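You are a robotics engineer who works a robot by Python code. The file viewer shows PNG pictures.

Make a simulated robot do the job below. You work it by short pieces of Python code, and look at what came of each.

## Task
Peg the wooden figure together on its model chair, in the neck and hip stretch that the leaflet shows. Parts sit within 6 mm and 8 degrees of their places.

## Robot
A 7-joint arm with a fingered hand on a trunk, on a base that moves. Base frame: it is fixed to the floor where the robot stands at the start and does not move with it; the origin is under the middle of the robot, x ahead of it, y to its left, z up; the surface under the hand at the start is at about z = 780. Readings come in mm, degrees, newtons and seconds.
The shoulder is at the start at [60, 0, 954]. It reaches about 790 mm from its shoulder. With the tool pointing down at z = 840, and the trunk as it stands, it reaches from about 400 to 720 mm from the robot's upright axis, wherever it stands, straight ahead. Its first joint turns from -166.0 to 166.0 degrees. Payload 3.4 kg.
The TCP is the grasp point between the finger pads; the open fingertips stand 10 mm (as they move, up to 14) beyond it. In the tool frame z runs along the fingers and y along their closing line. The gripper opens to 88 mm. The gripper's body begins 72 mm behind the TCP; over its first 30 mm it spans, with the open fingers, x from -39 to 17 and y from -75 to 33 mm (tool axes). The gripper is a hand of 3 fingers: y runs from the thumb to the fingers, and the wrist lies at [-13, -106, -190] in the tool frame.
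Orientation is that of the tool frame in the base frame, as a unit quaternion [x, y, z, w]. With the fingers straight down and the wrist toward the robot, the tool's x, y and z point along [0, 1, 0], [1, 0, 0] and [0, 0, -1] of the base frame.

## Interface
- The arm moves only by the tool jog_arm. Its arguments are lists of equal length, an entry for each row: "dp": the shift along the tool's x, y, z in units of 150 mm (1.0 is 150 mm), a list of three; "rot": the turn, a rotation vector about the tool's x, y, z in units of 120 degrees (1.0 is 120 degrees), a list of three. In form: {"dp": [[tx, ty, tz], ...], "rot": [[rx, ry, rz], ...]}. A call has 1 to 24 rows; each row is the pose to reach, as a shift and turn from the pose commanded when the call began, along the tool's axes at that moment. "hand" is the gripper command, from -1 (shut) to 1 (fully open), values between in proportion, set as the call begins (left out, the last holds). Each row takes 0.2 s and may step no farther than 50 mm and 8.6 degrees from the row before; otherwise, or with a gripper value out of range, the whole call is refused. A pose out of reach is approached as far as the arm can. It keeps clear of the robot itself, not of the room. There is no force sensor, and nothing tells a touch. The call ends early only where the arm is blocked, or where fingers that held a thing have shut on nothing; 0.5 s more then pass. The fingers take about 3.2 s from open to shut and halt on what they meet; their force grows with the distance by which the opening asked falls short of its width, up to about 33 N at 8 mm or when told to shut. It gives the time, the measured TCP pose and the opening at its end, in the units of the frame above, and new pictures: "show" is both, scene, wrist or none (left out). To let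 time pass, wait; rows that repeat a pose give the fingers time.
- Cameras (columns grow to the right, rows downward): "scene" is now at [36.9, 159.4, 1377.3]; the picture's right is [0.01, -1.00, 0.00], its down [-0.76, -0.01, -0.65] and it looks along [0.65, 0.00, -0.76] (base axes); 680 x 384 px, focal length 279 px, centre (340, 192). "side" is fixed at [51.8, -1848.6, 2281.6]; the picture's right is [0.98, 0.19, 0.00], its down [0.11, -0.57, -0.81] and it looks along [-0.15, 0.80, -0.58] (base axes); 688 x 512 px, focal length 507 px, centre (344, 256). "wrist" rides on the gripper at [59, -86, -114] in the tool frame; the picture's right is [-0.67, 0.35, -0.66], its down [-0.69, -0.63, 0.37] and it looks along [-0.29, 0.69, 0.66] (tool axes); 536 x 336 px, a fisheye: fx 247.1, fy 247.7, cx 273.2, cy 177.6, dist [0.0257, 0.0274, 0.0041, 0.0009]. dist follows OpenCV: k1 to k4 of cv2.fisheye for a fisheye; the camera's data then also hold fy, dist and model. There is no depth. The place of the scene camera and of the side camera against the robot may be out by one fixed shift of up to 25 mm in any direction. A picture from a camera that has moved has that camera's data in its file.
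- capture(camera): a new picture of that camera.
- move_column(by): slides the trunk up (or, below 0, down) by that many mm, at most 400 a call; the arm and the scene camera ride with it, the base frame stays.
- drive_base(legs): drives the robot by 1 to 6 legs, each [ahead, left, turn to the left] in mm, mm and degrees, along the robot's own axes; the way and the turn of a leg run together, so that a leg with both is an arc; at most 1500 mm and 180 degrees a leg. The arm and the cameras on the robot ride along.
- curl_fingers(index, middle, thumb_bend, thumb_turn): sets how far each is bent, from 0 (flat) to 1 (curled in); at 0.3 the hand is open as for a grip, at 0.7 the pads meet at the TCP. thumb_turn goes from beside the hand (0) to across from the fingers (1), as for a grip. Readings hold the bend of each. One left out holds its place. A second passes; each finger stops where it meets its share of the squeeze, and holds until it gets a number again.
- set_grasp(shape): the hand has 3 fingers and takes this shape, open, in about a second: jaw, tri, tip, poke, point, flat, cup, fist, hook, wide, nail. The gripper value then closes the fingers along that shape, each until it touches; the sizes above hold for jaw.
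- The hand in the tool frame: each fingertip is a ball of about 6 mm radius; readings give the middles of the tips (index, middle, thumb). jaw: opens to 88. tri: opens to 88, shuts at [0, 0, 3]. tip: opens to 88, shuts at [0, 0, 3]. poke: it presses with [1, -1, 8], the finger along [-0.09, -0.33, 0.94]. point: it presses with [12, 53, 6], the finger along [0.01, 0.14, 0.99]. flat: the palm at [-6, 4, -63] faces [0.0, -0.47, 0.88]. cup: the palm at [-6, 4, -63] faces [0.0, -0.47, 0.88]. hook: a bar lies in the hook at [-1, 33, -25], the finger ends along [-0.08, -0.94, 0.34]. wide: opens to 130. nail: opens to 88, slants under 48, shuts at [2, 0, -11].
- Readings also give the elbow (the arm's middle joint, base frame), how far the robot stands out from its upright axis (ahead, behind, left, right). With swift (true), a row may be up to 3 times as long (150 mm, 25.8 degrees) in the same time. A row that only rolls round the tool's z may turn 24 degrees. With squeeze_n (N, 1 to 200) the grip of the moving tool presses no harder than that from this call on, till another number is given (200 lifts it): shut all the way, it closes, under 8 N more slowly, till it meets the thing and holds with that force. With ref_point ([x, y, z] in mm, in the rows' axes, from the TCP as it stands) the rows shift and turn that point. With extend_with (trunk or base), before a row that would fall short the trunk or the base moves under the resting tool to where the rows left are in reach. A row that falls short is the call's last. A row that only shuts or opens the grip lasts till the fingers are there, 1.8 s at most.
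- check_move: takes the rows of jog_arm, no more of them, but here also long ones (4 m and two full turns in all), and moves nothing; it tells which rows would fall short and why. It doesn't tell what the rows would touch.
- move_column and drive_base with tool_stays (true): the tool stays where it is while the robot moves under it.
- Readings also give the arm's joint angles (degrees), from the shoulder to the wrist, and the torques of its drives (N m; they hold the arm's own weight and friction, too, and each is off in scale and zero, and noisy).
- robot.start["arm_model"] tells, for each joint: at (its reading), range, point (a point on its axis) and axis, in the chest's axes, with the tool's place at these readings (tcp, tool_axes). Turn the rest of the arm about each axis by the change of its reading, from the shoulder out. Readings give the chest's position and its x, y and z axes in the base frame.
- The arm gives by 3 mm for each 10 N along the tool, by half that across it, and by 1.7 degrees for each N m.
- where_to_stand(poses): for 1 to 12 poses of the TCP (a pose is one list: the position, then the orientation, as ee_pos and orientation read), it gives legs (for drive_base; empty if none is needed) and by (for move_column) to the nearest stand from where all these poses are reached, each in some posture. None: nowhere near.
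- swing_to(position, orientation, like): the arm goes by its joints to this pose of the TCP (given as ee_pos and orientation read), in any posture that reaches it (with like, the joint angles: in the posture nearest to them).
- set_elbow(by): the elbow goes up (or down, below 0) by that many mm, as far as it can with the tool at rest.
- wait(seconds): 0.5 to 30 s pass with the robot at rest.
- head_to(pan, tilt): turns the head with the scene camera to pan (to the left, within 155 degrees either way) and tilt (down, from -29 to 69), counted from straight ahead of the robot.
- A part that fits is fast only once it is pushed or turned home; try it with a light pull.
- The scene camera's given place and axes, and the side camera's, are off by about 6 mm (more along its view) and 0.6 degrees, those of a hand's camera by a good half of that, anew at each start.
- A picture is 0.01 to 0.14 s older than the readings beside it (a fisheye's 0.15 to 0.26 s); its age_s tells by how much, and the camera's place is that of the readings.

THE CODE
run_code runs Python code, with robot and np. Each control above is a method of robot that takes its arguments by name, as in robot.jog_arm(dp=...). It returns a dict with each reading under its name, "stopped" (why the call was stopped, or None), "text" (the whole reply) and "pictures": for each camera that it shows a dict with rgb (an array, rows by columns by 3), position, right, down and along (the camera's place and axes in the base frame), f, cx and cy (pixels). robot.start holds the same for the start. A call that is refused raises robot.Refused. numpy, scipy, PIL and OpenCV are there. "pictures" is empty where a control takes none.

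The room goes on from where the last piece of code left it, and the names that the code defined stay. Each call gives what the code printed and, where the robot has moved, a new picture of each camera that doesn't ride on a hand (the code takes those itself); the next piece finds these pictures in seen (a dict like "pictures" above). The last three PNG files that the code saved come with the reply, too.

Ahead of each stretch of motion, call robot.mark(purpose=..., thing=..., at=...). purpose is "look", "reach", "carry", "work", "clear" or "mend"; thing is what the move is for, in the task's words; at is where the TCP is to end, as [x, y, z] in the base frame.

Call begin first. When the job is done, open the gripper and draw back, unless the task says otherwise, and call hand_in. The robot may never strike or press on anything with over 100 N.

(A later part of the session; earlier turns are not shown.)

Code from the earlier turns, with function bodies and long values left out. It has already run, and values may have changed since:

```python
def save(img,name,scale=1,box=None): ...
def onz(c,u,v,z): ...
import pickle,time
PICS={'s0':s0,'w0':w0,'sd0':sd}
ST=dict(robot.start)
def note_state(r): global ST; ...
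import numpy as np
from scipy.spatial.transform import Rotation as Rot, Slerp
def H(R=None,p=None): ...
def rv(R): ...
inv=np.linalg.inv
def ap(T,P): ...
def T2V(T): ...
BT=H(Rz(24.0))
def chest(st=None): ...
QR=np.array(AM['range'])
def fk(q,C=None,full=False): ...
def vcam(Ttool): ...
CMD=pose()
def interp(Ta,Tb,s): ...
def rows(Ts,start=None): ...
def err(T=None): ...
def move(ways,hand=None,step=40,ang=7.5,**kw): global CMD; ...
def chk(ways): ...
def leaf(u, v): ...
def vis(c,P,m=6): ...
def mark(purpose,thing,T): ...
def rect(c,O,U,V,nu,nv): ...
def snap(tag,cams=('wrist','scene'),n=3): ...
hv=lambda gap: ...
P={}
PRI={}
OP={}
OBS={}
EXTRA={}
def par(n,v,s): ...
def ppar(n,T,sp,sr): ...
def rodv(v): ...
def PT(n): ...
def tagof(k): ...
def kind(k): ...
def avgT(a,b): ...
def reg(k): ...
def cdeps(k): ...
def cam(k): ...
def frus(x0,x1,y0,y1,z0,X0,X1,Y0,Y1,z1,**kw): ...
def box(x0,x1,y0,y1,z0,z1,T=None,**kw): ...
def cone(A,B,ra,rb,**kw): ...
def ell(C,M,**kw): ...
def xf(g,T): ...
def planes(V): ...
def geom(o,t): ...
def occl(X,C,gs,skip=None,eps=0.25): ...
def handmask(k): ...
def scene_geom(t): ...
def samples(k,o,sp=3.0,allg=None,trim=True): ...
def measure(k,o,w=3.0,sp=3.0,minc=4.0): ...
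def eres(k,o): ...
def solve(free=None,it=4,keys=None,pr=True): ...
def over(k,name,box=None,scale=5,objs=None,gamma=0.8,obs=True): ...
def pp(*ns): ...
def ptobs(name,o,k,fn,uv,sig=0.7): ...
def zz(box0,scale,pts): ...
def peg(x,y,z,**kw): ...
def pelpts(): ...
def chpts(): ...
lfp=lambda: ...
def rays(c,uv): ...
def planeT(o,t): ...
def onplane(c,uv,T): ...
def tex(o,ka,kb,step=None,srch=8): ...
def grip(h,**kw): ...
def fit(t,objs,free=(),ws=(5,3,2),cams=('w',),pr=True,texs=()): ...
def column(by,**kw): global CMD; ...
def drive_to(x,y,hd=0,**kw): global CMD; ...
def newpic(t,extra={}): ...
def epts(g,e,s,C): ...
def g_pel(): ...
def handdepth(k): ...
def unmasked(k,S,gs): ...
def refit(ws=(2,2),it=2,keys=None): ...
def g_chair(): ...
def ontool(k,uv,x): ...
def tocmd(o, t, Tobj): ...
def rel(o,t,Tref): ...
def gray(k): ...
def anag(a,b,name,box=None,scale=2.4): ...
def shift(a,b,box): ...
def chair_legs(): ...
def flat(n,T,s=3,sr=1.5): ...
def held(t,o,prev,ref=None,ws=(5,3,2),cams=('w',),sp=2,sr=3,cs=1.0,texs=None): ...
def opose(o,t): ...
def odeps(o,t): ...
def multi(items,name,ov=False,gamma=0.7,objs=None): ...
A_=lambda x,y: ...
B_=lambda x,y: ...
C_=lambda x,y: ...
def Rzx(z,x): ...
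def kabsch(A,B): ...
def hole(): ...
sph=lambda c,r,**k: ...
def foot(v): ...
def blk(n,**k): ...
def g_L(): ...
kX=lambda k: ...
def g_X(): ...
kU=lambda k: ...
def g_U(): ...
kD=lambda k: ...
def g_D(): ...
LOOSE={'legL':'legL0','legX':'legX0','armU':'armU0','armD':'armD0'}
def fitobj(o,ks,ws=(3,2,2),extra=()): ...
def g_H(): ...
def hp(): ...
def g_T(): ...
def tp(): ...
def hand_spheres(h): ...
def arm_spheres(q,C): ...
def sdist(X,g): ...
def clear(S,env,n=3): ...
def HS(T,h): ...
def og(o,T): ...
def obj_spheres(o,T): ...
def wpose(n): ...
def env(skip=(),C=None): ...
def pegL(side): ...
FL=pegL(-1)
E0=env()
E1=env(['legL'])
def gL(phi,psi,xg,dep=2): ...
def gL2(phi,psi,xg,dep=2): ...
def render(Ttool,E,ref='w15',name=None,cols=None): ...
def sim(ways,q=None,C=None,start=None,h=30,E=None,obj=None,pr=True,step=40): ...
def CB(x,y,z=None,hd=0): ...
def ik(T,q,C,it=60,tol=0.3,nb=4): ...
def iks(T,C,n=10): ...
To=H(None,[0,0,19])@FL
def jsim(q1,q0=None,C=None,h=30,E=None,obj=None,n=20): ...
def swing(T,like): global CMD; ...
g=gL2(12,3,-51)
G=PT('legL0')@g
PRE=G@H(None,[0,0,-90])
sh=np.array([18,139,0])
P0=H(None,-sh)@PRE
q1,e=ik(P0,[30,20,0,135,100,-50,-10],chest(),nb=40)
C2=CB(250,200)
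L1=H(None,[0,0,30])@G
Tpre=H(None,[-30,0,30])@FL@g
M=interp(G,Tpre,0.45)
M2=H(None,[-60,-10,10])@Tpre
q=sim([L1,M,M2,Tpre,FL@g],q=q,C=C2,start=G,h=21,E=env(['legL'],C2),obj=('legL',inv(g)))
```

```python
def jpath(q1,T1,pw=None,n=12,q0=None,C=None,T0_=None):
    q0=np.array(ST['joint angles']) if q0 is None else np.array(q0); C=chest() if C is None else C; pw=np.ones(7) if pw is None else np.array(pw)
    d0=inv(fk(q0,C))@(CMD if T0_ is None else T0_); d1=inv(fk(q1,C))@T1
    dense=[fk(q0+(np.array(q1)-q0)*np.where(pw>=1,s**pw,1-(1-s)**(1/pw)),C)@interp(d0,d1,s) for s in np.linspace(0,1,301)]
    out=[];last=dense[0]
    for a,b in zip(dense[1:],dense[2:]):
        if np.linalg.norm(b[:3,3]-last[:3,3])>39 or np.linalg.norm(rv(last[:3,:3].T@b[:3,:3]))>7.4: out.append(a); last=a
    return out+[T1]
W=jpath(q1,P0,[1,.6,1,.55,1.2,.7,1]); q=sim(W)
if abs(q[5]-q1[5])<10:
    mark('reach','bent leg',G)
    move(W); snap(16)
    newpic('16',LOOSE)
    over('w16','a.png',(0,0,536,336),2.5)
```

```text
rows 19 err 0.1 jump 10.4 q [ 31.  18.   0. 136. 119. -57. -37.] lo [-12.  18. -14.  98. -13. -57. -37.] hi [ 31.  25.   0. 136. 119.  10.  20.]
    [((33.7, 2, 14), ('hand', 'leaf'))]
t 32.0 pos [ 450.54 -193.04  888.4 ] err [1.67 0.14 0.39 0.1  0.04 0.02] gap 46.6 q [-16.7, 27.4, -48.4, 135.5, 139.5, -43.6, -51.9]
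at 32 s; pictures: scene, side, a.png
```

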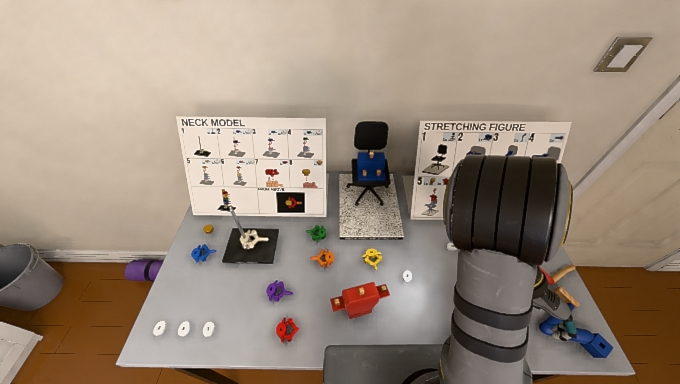

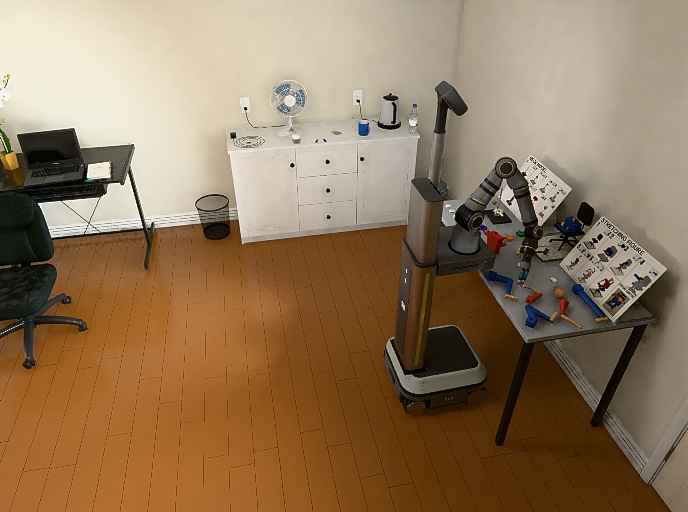

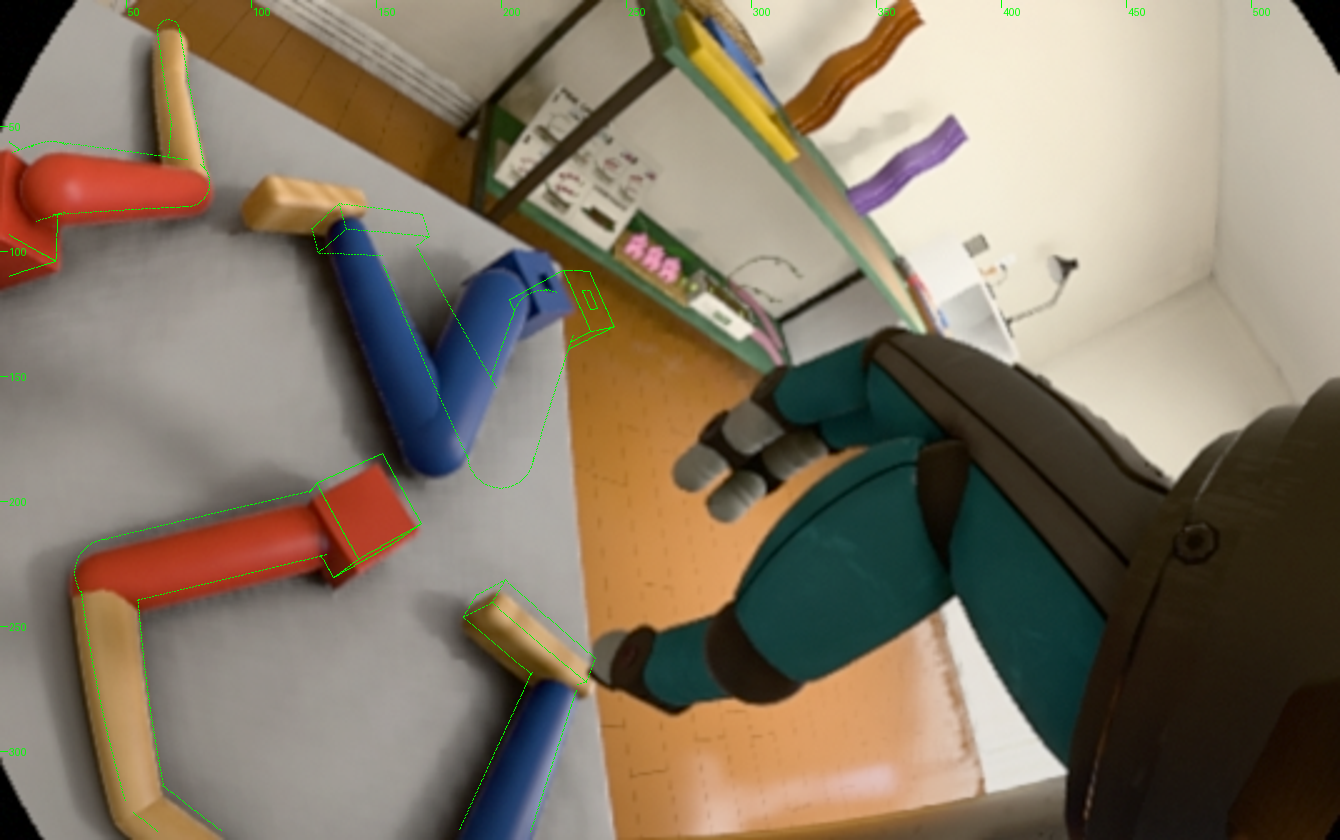

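```python
anag('s15','s16','b.png',(100,100,680,384),2.3)
c=cam('w16'); print(onz(c,437/2.5,447/2.5,797),onz(c,352/2.5,222/2.5,797),ap(PT('legX0'),P['Xg'].reshape(3,3)))
ppar('legX1',H(None,[28,-8,0])@PT('legX0'),[10,10,0.5],[0.5,0.5,8]); LOOSE['legX']='legX1'; OP[('legX','16')]='legX1'
for w in (6,4,3):
    for o in ('armU','armD','legL'): measure('w16',o,w=w)
    solve(['tool16','TC','armU0','armD0','legL0'],it=2,keys=['w16','w0','w1','w2','w3','s1','s0'],pr=False)
fitobj('legX',['w16','s16'],ws=(8,6,4,3))
over('w16','a.png',(0,0,336,336),3.5); pp('TC'); print(P['tool16'])
```

```text
[ 462.76 -259.8   797.  ] [ 511.42 -352.64  797.  ] [[ 412.07 -339.42  806.11]
 [ 432.39 -266.07  795.98]
 [ 484.37 -352.52  791.57]]
legX {'w16': (198, 0.44), 's16': (92, 0.25)}
legX1 [ 421.16 -357.13  818.6   -51.98  158.49   -5.01] +- [0.13 0.22 0.2  0.29 0.24 0.24]
lblk [17.94 16.54 32.85] +- [0.08 0.08 0.12]
xrad [15.27 13.74 13.07  8.69] +- [0.18 0.21 0.16 0.23]
foot [25.01 10.4   6.16] +- [0.32 0.24 0.12]
Xg [-23.31   2.74  16.23 -81.41  50.27  34.07 -67.74 -50.62  48.91] +- [4.33 3.54 1.38 0.31 0.43 0.56 0.75 5.04 0.87]
Xf [-83.39 -61.01  49.72 -86.75   0.19   4.05] +- [0.84 0.69 1.   1.38 0.74 1.92]
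hole [5.14] +- [0.17]
TC [  58.54  -87.89 -113.57  -41.07   46.38  130.68] +- [0.05 0.04 0.03 0.01 0.01 0.  ]
[ 1.06 -3.16  1.25 -0.11  0.    0.31]
at 32 s; pictures: b.png, a.png
```

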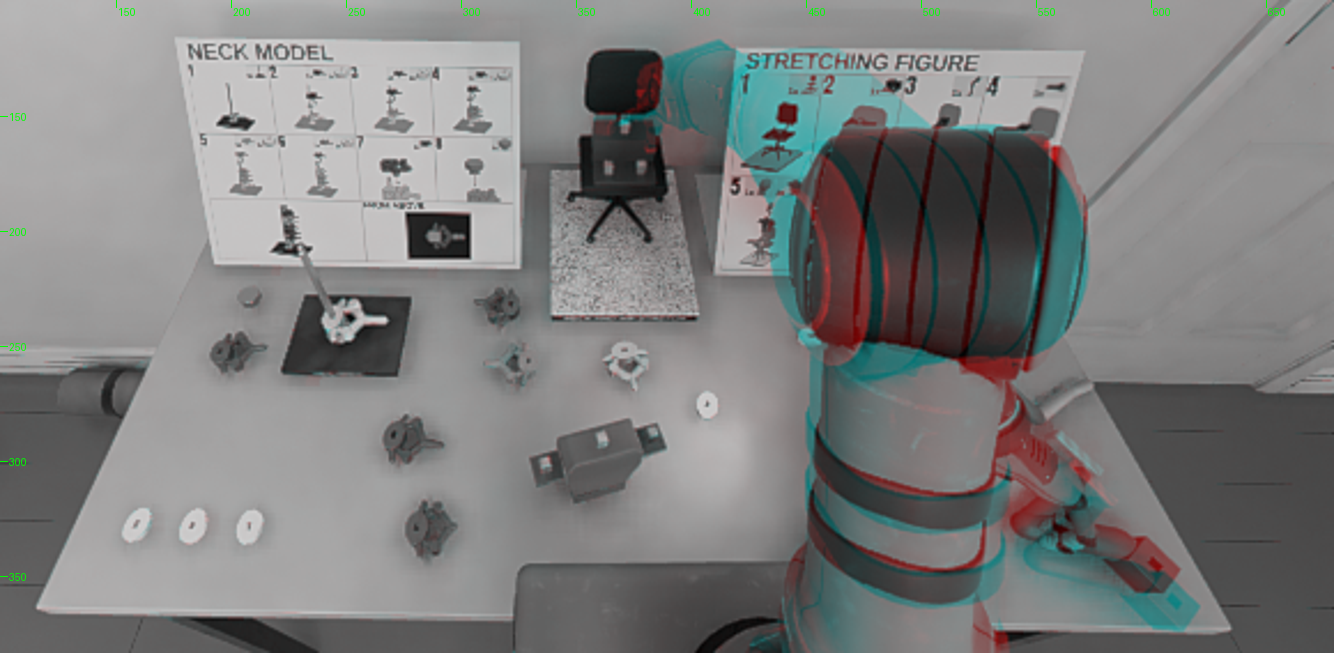

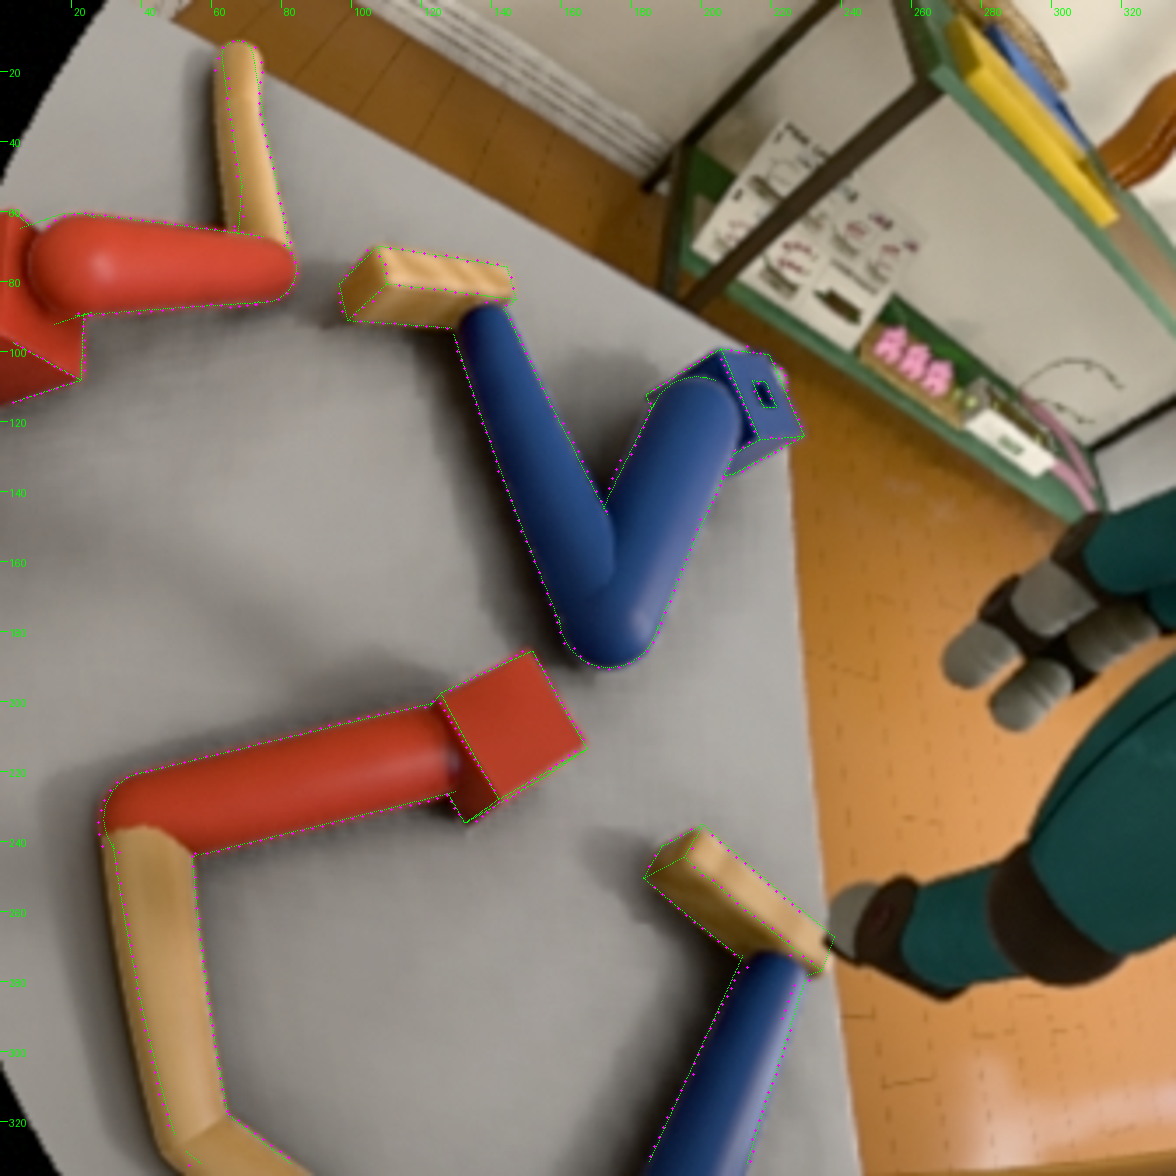

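```python
drive_to(250,200); snap(17); newpic('17',LOOSE)
# thin out the old pressing pictures
for key in [k for k in OBS if tagof(k[0]) in ('8','9','10','12','13')]: OBS.pop(key)
for n in [n for n in EXTRA if n.startswith('tex') and tagof(n.split('_')[-1]) in ('8','9','10','12','13')]: EXTRA.pop(n)
P['tool17'][:]=P['tool16']
fit('17',['legL','legX','armU','armD'],ws=(5,3,2))
fit('17',['chair','leaf','pelvis','torso'],cams=('s',),ws=(2,),pr=False)
t0=time.time(); refit((2.5,2)); print(time.time()-t0)
pp('TC','Kw','SC','zt','legL0','lblk','lrad','Lg','foot','chair15','m_pelvis'); print(P['tool16'],P['tool17'])
over('w17','a.png',(100,40,336,336),4);
```

```text
drive None [469.75 -53.27 886.7 ] [ 249.84  200.96 1083.6    -0.04   -0.02    0.  ] 46.6 [-16.6, 27.5, -48.3, 135.4, 139.6, -43.7, -51.9]
{('w17', 'legL'): (192, 0.62), ('w17', 'legX'): (115, 0.58), ('w17', 'armU'): (131, 0.75), ('w17', 'armD'): (66, 0.39)}
110.58040809631348
TC [  59.5   -87.54 -113.81  -40.98   46.52  130.59] +- [0.3  0.35 0.48 0.07 0.06 0.07]
Kw [ 0.17 -0.39 -0.35] +- [0.21 0.34 0.29]
SC [11.64  3.81 -6.35  0.38  0.73  0.59] +- [0.77 0.77 0.91 0.07 0.07 0.06]
zt [781.15] +- [0.45]
legL0 [399.71 -44.93 798.73  36.56 105.44 108.95] +- [0.35 0.33 0.51 0.26 0.39 0.36]
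lblk [17.9  16.53 32.77] +- [0.1  0.09 0.18]
lrad [15.61 13.69 12.37  8.83] +- [0.23 0.22 0.14 0.27]
Lg [  17.09  -84.6    15.58  -88.32  -96.2  -104.56 -103.57   -0.04] +- [0.31 0.24 0.62 0.83 7.9  0.86 0.71 0.69]
foot [25.98 10.15  6.1 ] +- [0.28 0.19 0.11]
chair15 [902.43 122.8  901.9   -0.01   0.04  -0.14] +- [0.56 0.47 0.6  0.04 0.05 0.1 ]
m_pelvis [-1.86  0.24  0.58  0.19  1.74 -0.14] +- [0.44 0.19 0.49 0.25 0.25 0.19]
[ 0.66 -1.14  0.43 -0.16 -0.08  0.32] [-0.55 -0.36  0.12  0.06  0.06 -0.19]
at 34 s; pictures: scene, side, a.png
```

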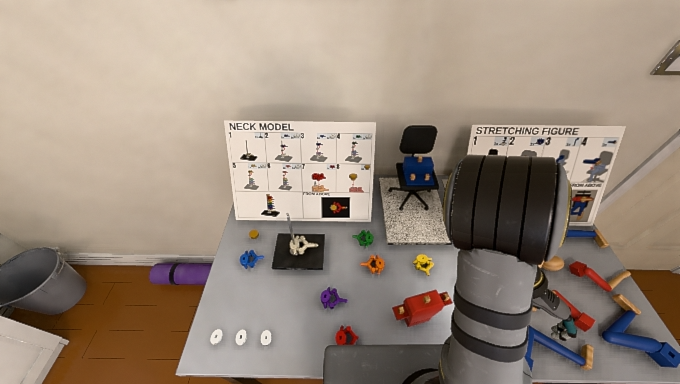

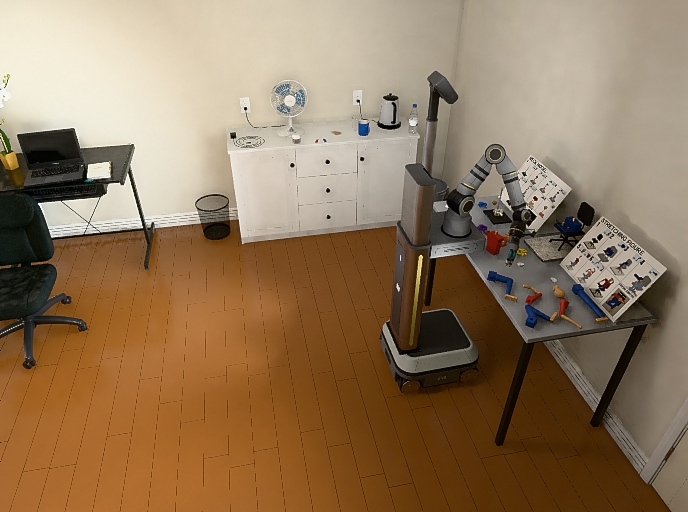

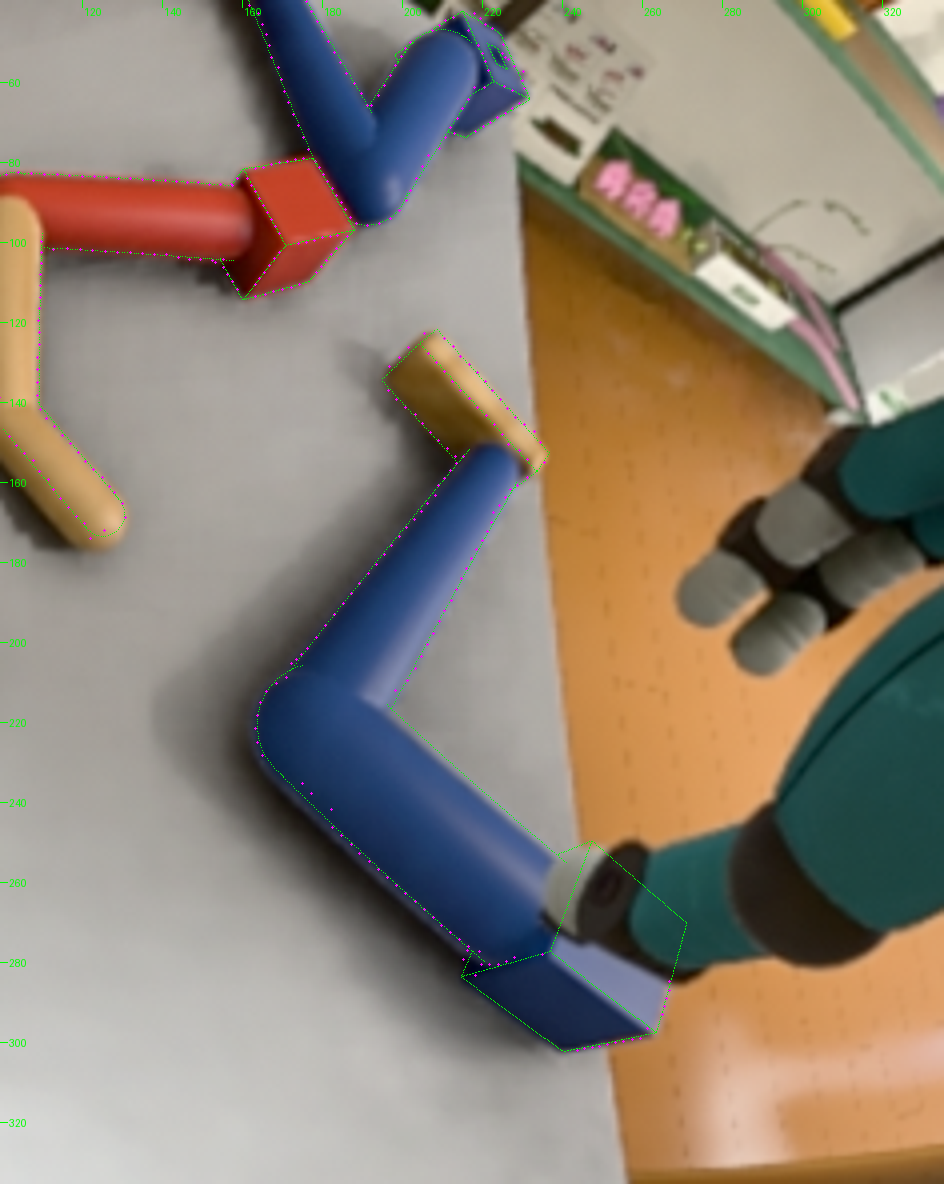

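```python
def tool2cmd(t,T):
    Tt=PT('tool'+t); c=PICS['w'+t]['cmd']
    return H(T[:3,:3]@Tt[:3,:3].T@c[:3,:3],T[:3,3]+c[:3,3]-Tt[:3,3])
g=gL2(12,3,-51,dep=2.3); g[2,3]+=0.5; G=PT('legL0')@g
Gc=tool2cmd('17',G)
move([Gc@H(None,[0,0,-24]),(Gc,12)],hand=hv(42),step=33); snap(18,('wrist',)); newpic('18',LOOSE)
fit('18',['legL','legX','armU','armD'],ws=(4,3,2))
print(T2V(inv(PT('tool18'))@PT('legL0')@g))
over('w18','a.png',(130,60,380,336),4);
```

```text
t 34.9 pos [450.85 -61.28 799.2 ] err [-1.38 -0.3   0.36  0.12  0.12  0.2 ] gap 42.2 q [-8.3, 48.9, -39.3, 132.7, 140.9, -27.5, -42.0]
{('w18', 'legL'): (207, 0.63), ('w18', 'legX'): (55, 0.57), ('w18', 'armU'): (172, 0.5)}
[ 1.52 -0.11  1.61 -0.07  0.04  0.28]
at 35 s; pictures: scene, side, a.png
```

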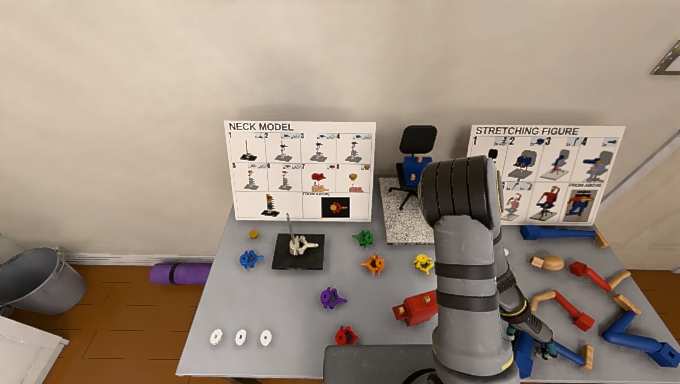

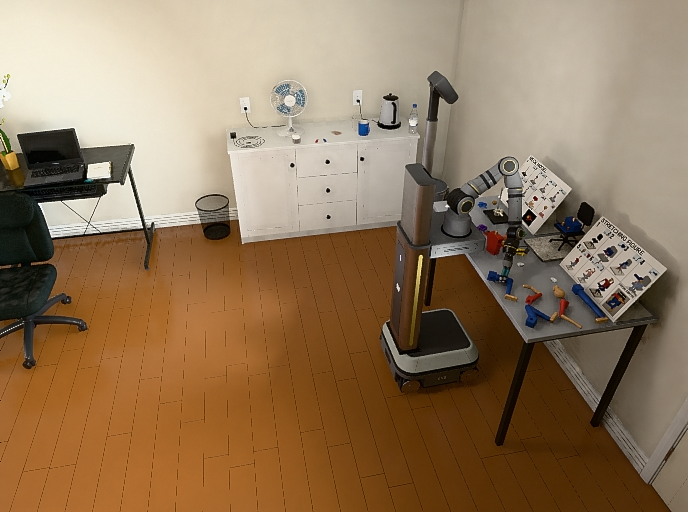

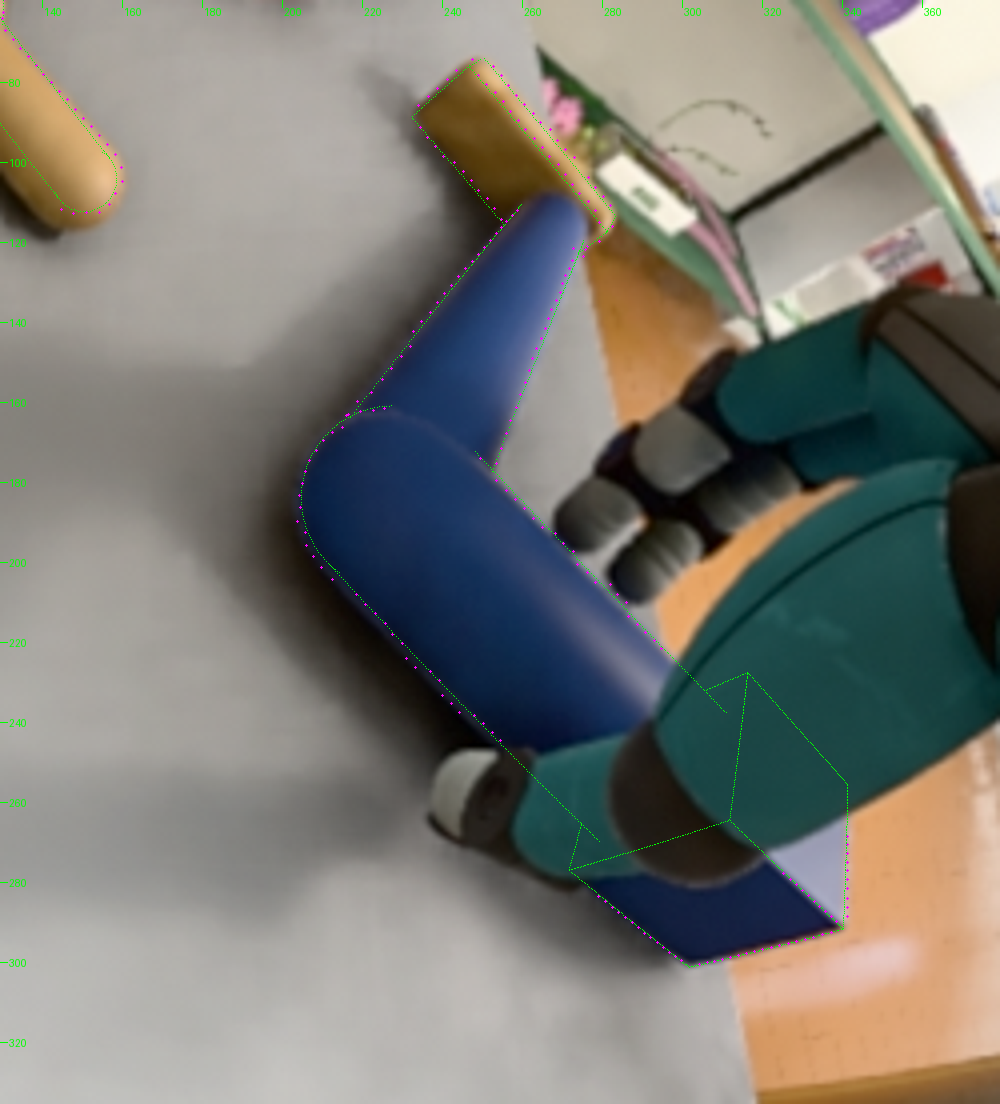

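```python
PRI['Lg'][1][7]=0.05; PRI['Lg'][0][7]=0
def lowest(o,T): S=obj_spheres(o,T); return S[:,2]-S[:,3]
EXTRA['restL']=(lambda:np.array([lowest('legL',PT('legL0'))[:60].min()-P['zt'][0],lowest('legL',PT('legL0'))[60:].min()-P['zt'][0]])/0.3,['legL0','lblk','lrad','Lg','zt'],False)
for w in (3,2,2):
    for k in ('w16','w17','w18','w0'): measure(k,'legL',w=w)
    solve(['legL0','lblk','lrad','Lg','foot','tool17','tool18','tool16'],it=2,pr=False)
pp('legL0','lblk','lrad','Lg','foot'); z=lowest('legL',PT('legL0')); print(z[:60].min(),z[60:70].min(),z[70],z[71:81].min(),z[81:].min())
d=T2V(inv(PT('tool18'))@PT('legL0')@g); print(d,P['tool18'])
multi([('w18',(190,60,360,320),3.5),('w17',(150,110,290,320),4)],'a.png',True)
```

```text
legL0 [399.83 -44.93 798.3   36.8  106.46 108.91] +- [0.15 0.14 0.15 0.07 0.13 0.28]
lblk [17.81 16.66 32.63] +- [0.08 0.06 0.15]
lrad [15.99 13.88 12.45  8.8 ] +- [0.11 0.08 0.11 0.25]
Lg [  17.21  -84.64   15.63  -87.75  -95.53 -104.   -104.47   -0.  ] +- [0.22 0.15 0.45 0.61 7.38 0.65 0.56 0.05]
foot [26.22 10.32  6.04] +- [0.19 0.12 0.1 ]
780.8701934243539 780.8072271914103 780.8072271914103 782.2340470268919 781.2707238434433
[ 1.29 -0.74  1.96 -0.68 -0.3  -0.29] [-0.24  0.03  0.69 -0.08 -0.04 -0.14]
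at 35 s; pictures: a.png
```

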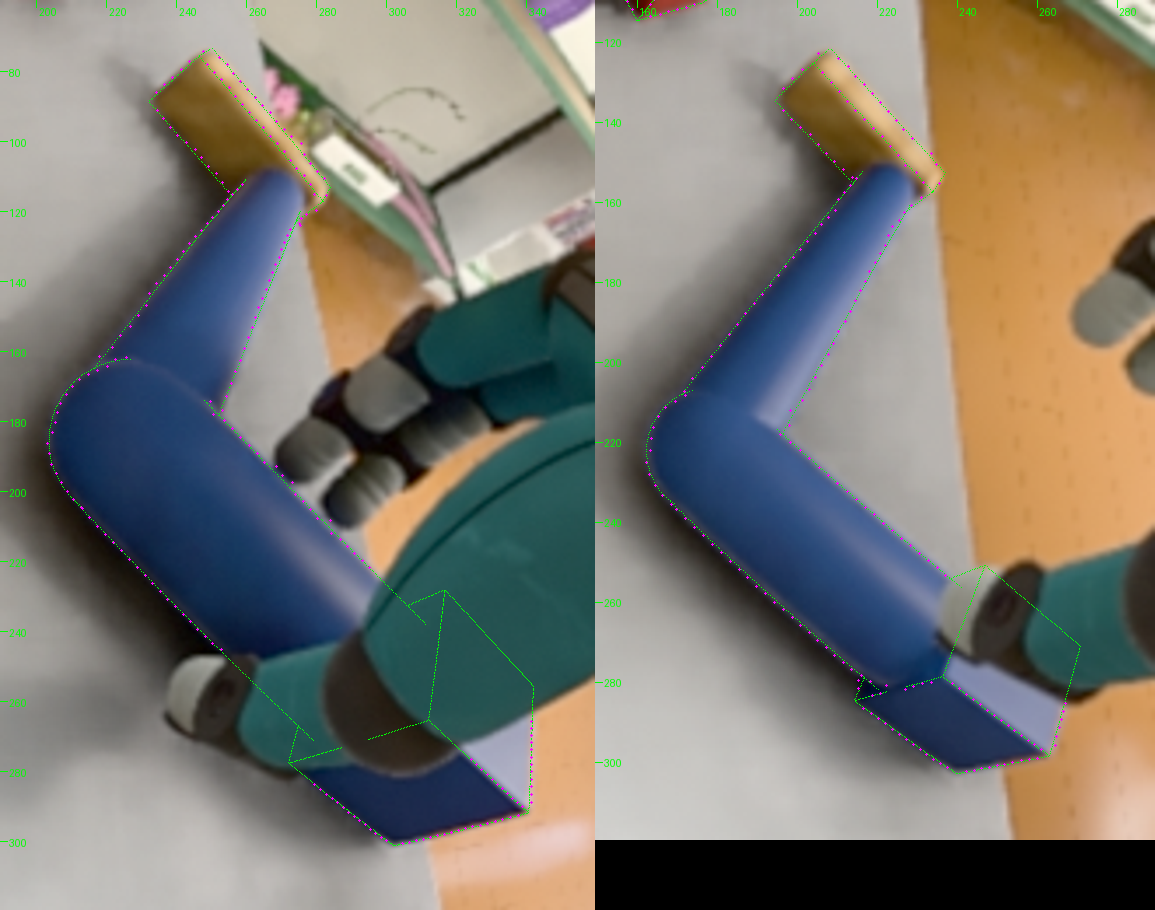

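```python
Gc=CMD@H(None,[1.3,-0.3,2.0])
move([Gc]); grip(-1,squeeze_n=25)
FL=pegL(-1)
mark('carry','bent leg onto the pelvis peg on the figure\'s left',FL@g)
move([(H(None,[0,0,30])@CMD,10)]); snap(19)
LOOSE.pop('legL'); ppar('h_legL19',inv(g),3,5); newpic('19',{**LOOSE,'legL':'h_legL19'})
fit('19',['legL','legX','armU'],['h_legL19'],ws=(8,6,4,2,2))
print(P['h_legL19'],ST['fingertips'])
over('w19','a.png',(130,60,380,336),3.5);
```

```text
t 35.5 pos [453.7  -62.76 797.2 ] err [ 0.61 -1.05  0.48  0.06  0.02  0.21] gap 42.2 q [-8.0, 49.3, -39.0, 132.2, 141.0, -27.5, -41.9]
t 37.1 stopped None gap 20.9 tips [[8.2, 16.0, 2.9], [-8.8, 17.0, 2.8], [0.3, -18.0, 2.2]] err [ 0.26 -1.11  0.58  0.06  0.02  0.21]
t 38.2 pos [452.27 -61.8  827.  ] err [-0.82 -0.08  0.28  0.06  0.02  0.21] gap 20.9 q [-9.3, 41.8, -41.7, 134.8, 138.9, -31.2, -44.4]
{('w19', 'legL'): (224, 0.27), ('w19', 'legX'): (77, 0.63), ('w19', 'armU'): (173, 0.38)}
{('w19', 'legL'): (224, 0.27), ('w19', 'legX'): (77, 0.63), ('w19', 'armU'): (173, 0.38)}
[-0.23 -1.55 -2.52 -3.07 -0.51  0.42] [[4.8, 17.1, 2.9], [-8.6, 17.6, 3.1], [1.1, -19.2, 2.4]]
at 38 s; pictures: scene, side, a.png
```

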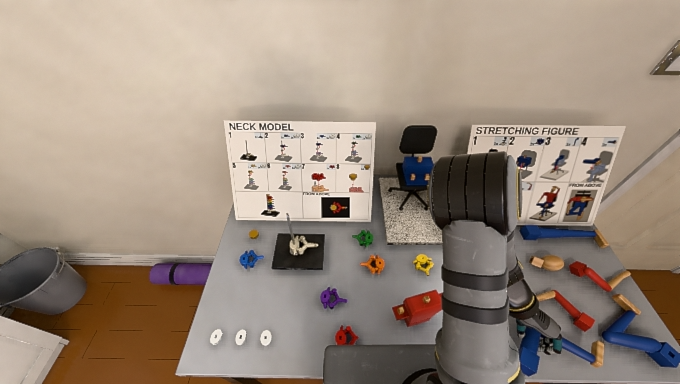

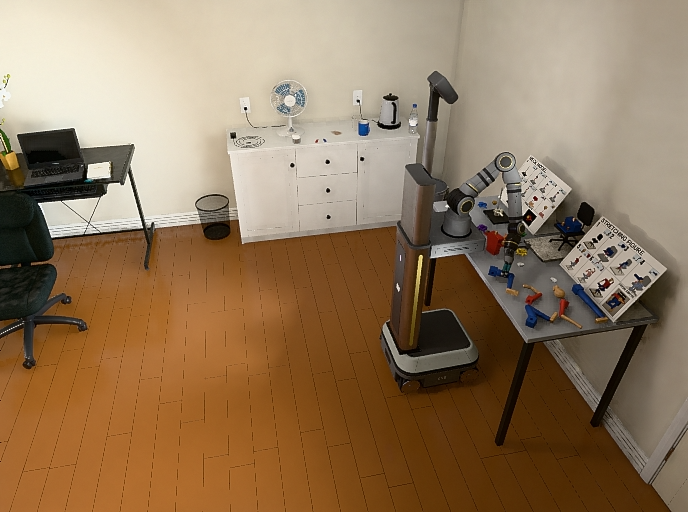

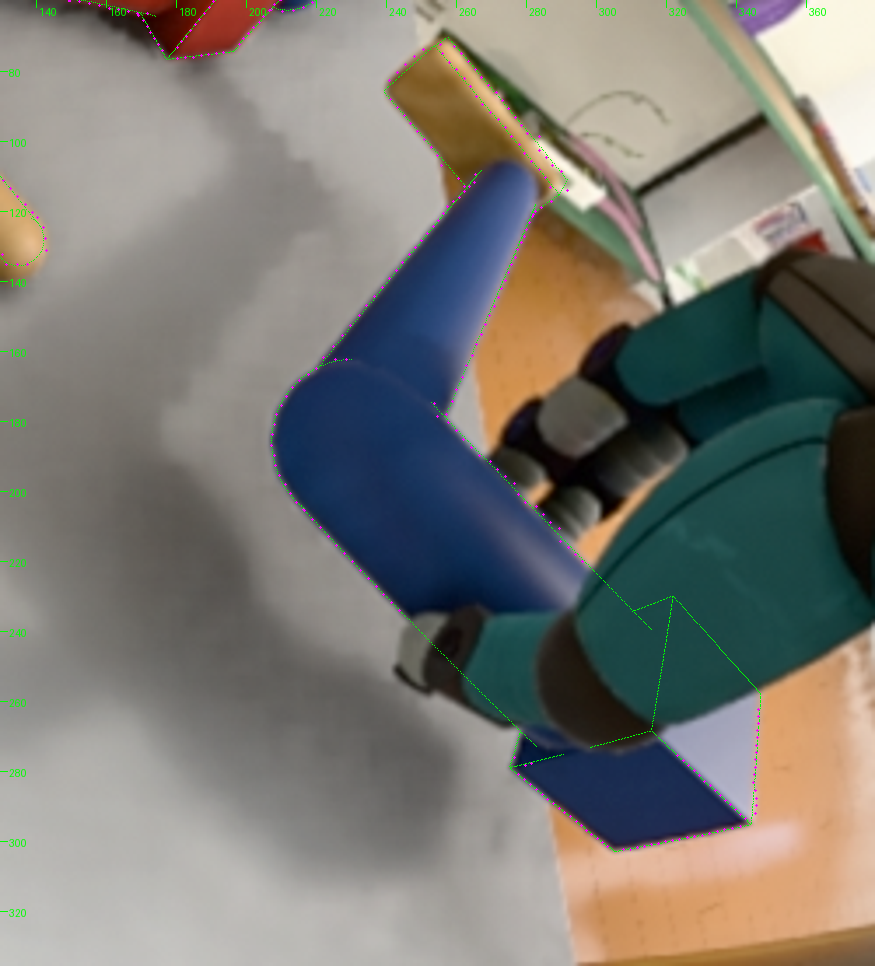

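```python
gh=inv(PT('h_legL19')); Tpre=H(None,[-22,0,30])@FL@gh
M0=interp(CMD,Tpre,0.15); M0[:3,3]=[500,-55,890]
M=interp(CMD,Tpre,0.55); M[:3,3]=[630,-5,965]
M2=H(None,[-60,-10,18])@Tpre
W=[M0,M,M2,(Tpre,22)]
q=sim(W,h=21,E=env(C=chest()),obj=('legL',inv(gh))); r=chk(W)
if 'every row' in r['text']:
    move(W); snap(20)
    print(ST['elbow'])
    def pegrel(side): v=P['pel']; return PT('m_pelvis')@H(None,[-v[6],side*v[7],v[5]])
    held('20','legL','19',ref=pegrel(-1),ws=(6,4,2,2),cams=('w','s'),texs=[('chair','w6'),('chair','w3'),('leaf','w3')])
    over('w20','a.png',(130,40,430,336),4);
```

```text
rows 26 err 0.2 jump 9.3 q [ -9.  47.   0.  76. 134. -72. 117.] lo [ -9.  13. -42.  76. 132. -72. -44.] hi [ 23.  47.   0. 135. 142. -31. 122.]
    [((14.8, 25, 7), ('obj', 'pelvis')), ((28.7, 24, 99), ('obj', 'yellow')), ((35.2, 25, 21), ('hand', 'chair')), ((35.4, 25, 9), ('obj', 'chairlegs')), ((35.4, 25, 85), ('obj', 'chair')), ((37.4, 25, 21), ('hand', 'pelvis'))]
every row is in reach
fingertips at the last pose, as now bent (base frame): [[672.0, 413.0, 940.0], [684.0, 419.0, 940.0], [678.0, 411.0, 976.0]]
t 45.4 pos [785.97 104.78 956.8 ] err [-1.2   0.92 -0.34  0.1   0.25  0.25] gap 20.8 q [-19.0, 48.0, -15.6, 76.8, 145.2, -67.0, 111.6]
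[367.5, 451.2, 1233.6]
rel [-25.84  -0.64  28.65   0.08   0.6    0.4 ] slip [-0.23  0.03 -0.38  0.08 -0.12 -0.23] tool [-1.71 -1.72  0.04] chair [903.03 122.87  -0.38] res {'w20legL': 0.3, 'w20chair': 0.27, 'w20leaf': 0.17, 'w20pelvis': 0.45, 's20chair': 0.17, 's20leaf': 0.15}
tq [0.76, -12.05, -1.7, -4.47, -0.61, -0.28, -0.06]
at 45 s; pictures: scene, side, a.png
```

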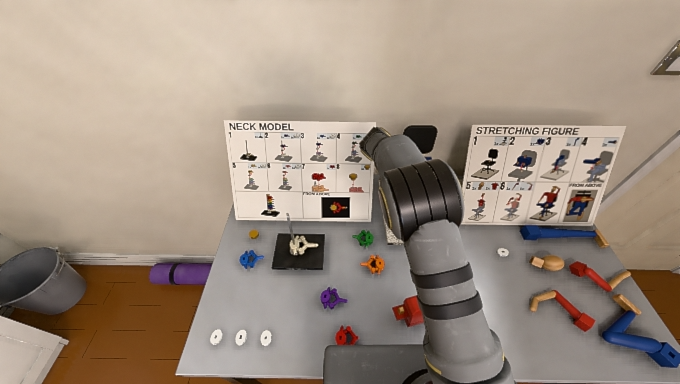

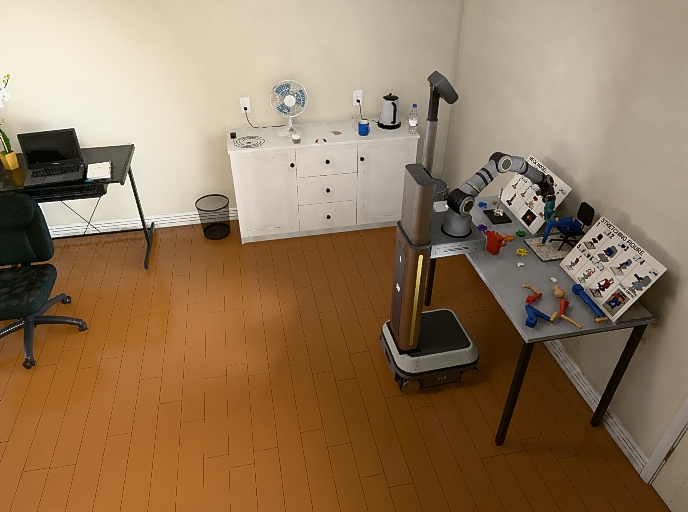

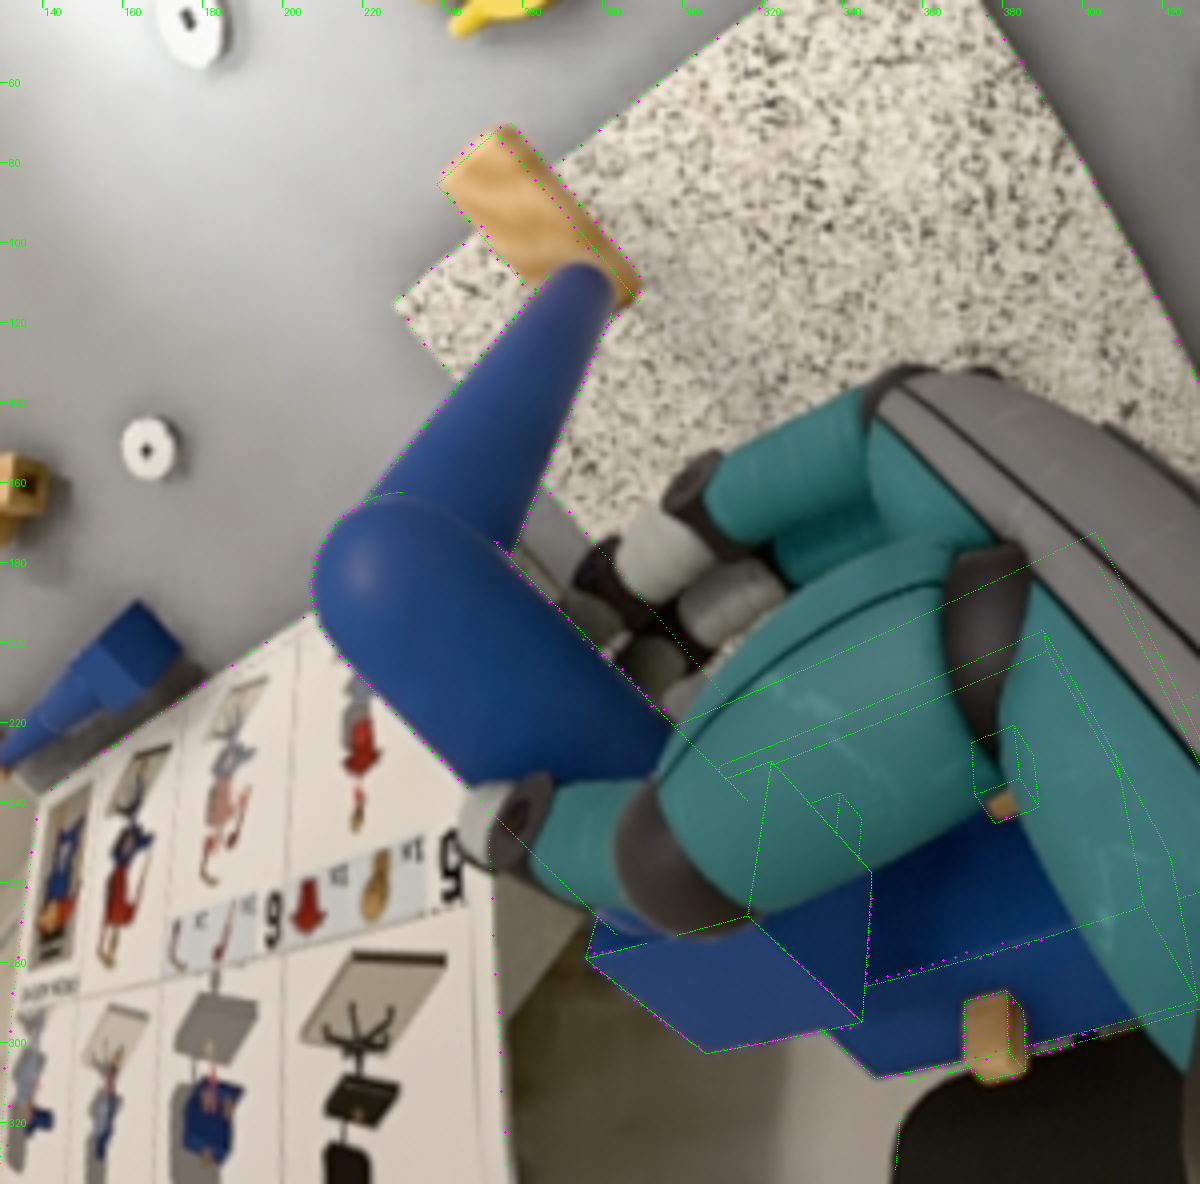

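```python
print(tex('chair','w15','w20'),tex('leaf','w2','w20'))
t0=time.time(); solve(it=2,pr=False); print(time.time()-t0)
for o in ('legL','pelvis','chair','leaf'): measure('w20',o,w=2)
solve(it=1,pr=False)
pp('TC','Kw','chair15','chair20','m_pelvis','pel','lblk'); print(P['tool20'])
print(rel('legL','20',opose('chair','20')@pegrel(-1)))
over('w20','a.png',(265,225,430,336),7,gamma=0.55);
```

```text
20 81
7.7716169357299805
TC [  59.7   -87.35 -113.5   -40.93   46.57  130.5 ] +- [0.23 0.25 0.36 0.06 0.05 0.06]
Kw [ 0.11 -0.26 -0.39] +- [0.19 0.3  0.26]
chair15 [902.56 123.5  901.75  -0.     0.05  -0.04] +- [0.48 0.37 0.5  0.04 0.05 0.09]
chair20 [903.13 123.55 901.79  -0.02   0.02  -0.3 ] +- [0.45 0.36 0.5  0.05 0.05 0.09]
m_pelvis [-1.67  0.26  0.4   0.19  1.39 -0.11] +- [0.42 0.17 0.46 0.2  0.22 0.17]
pel [19.94 19.58 39.47 40.21 59.11  6.48 39.92 20.82] +- [0.14 0.09 0.07 0.17 0.13 0.14 0.12 0.05]
lblk [17.77 16.71 32.43] +- [0.08 0.05 0.16]
[-0.92 -0.94  0.1   0.08  0.04 -0.14]
[-25.61  -0.7   29.06   0.08   1.03   0.36]
at 45 s; pictures: a.png
```

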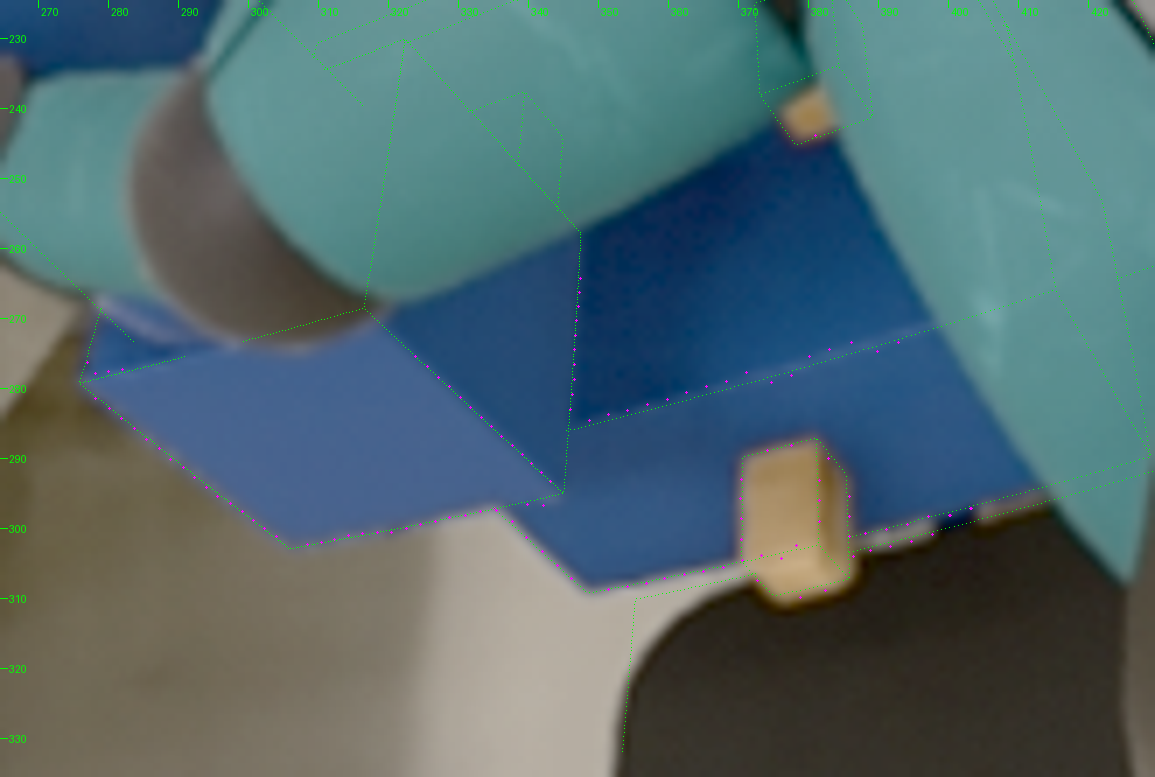

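```python
FL=opose('chair','20')@pegrel(-1)
A=tocmd('legL','20',FL@H(None,[-5,0,21])); B=tocmd('legL','20',FL@H(None,[0,0,18.5]))
move([(A,12),(B,3)]); snap(21,('wrist',))
TX_=[('chair','w20'),('chair','w6'),('leaf','w20')]
held('21','legL','20',ref=pegrel(-1),ws=(4,2,2),texs=TX_,cs=0.3)
over('w21','a.png',(265,225,430,336),6,gamma=0.55);
```

```text
t 46.6 pos [813.11 105.5  944.6 ] err [ 0.89  0.75 -0.44  0.29  0.14  0.01] gap 20.8 q [-15.1, 54.4, -11.5, 66.7, 143.5, -69.8, 111.8]
rel [ 1.12 -0.11 19.45  0.44 -0.08  0.22] slip [-0.11  0.16  0.01 -0.29 -0.25 -0.01] tool [-1.15 -1.    1.15] chair [903.09 123.47  -0.28] res {'w21legL': 0.31, 'w21chair': 0.17, 'w21leaf': 0.3, 'w21pelvis': 0.5}
tq [0.68, -13.0, -1.63, -4.54, -0.62, -0.3, -0.08]
at 47 s; pictures: scene, side, a.png
```

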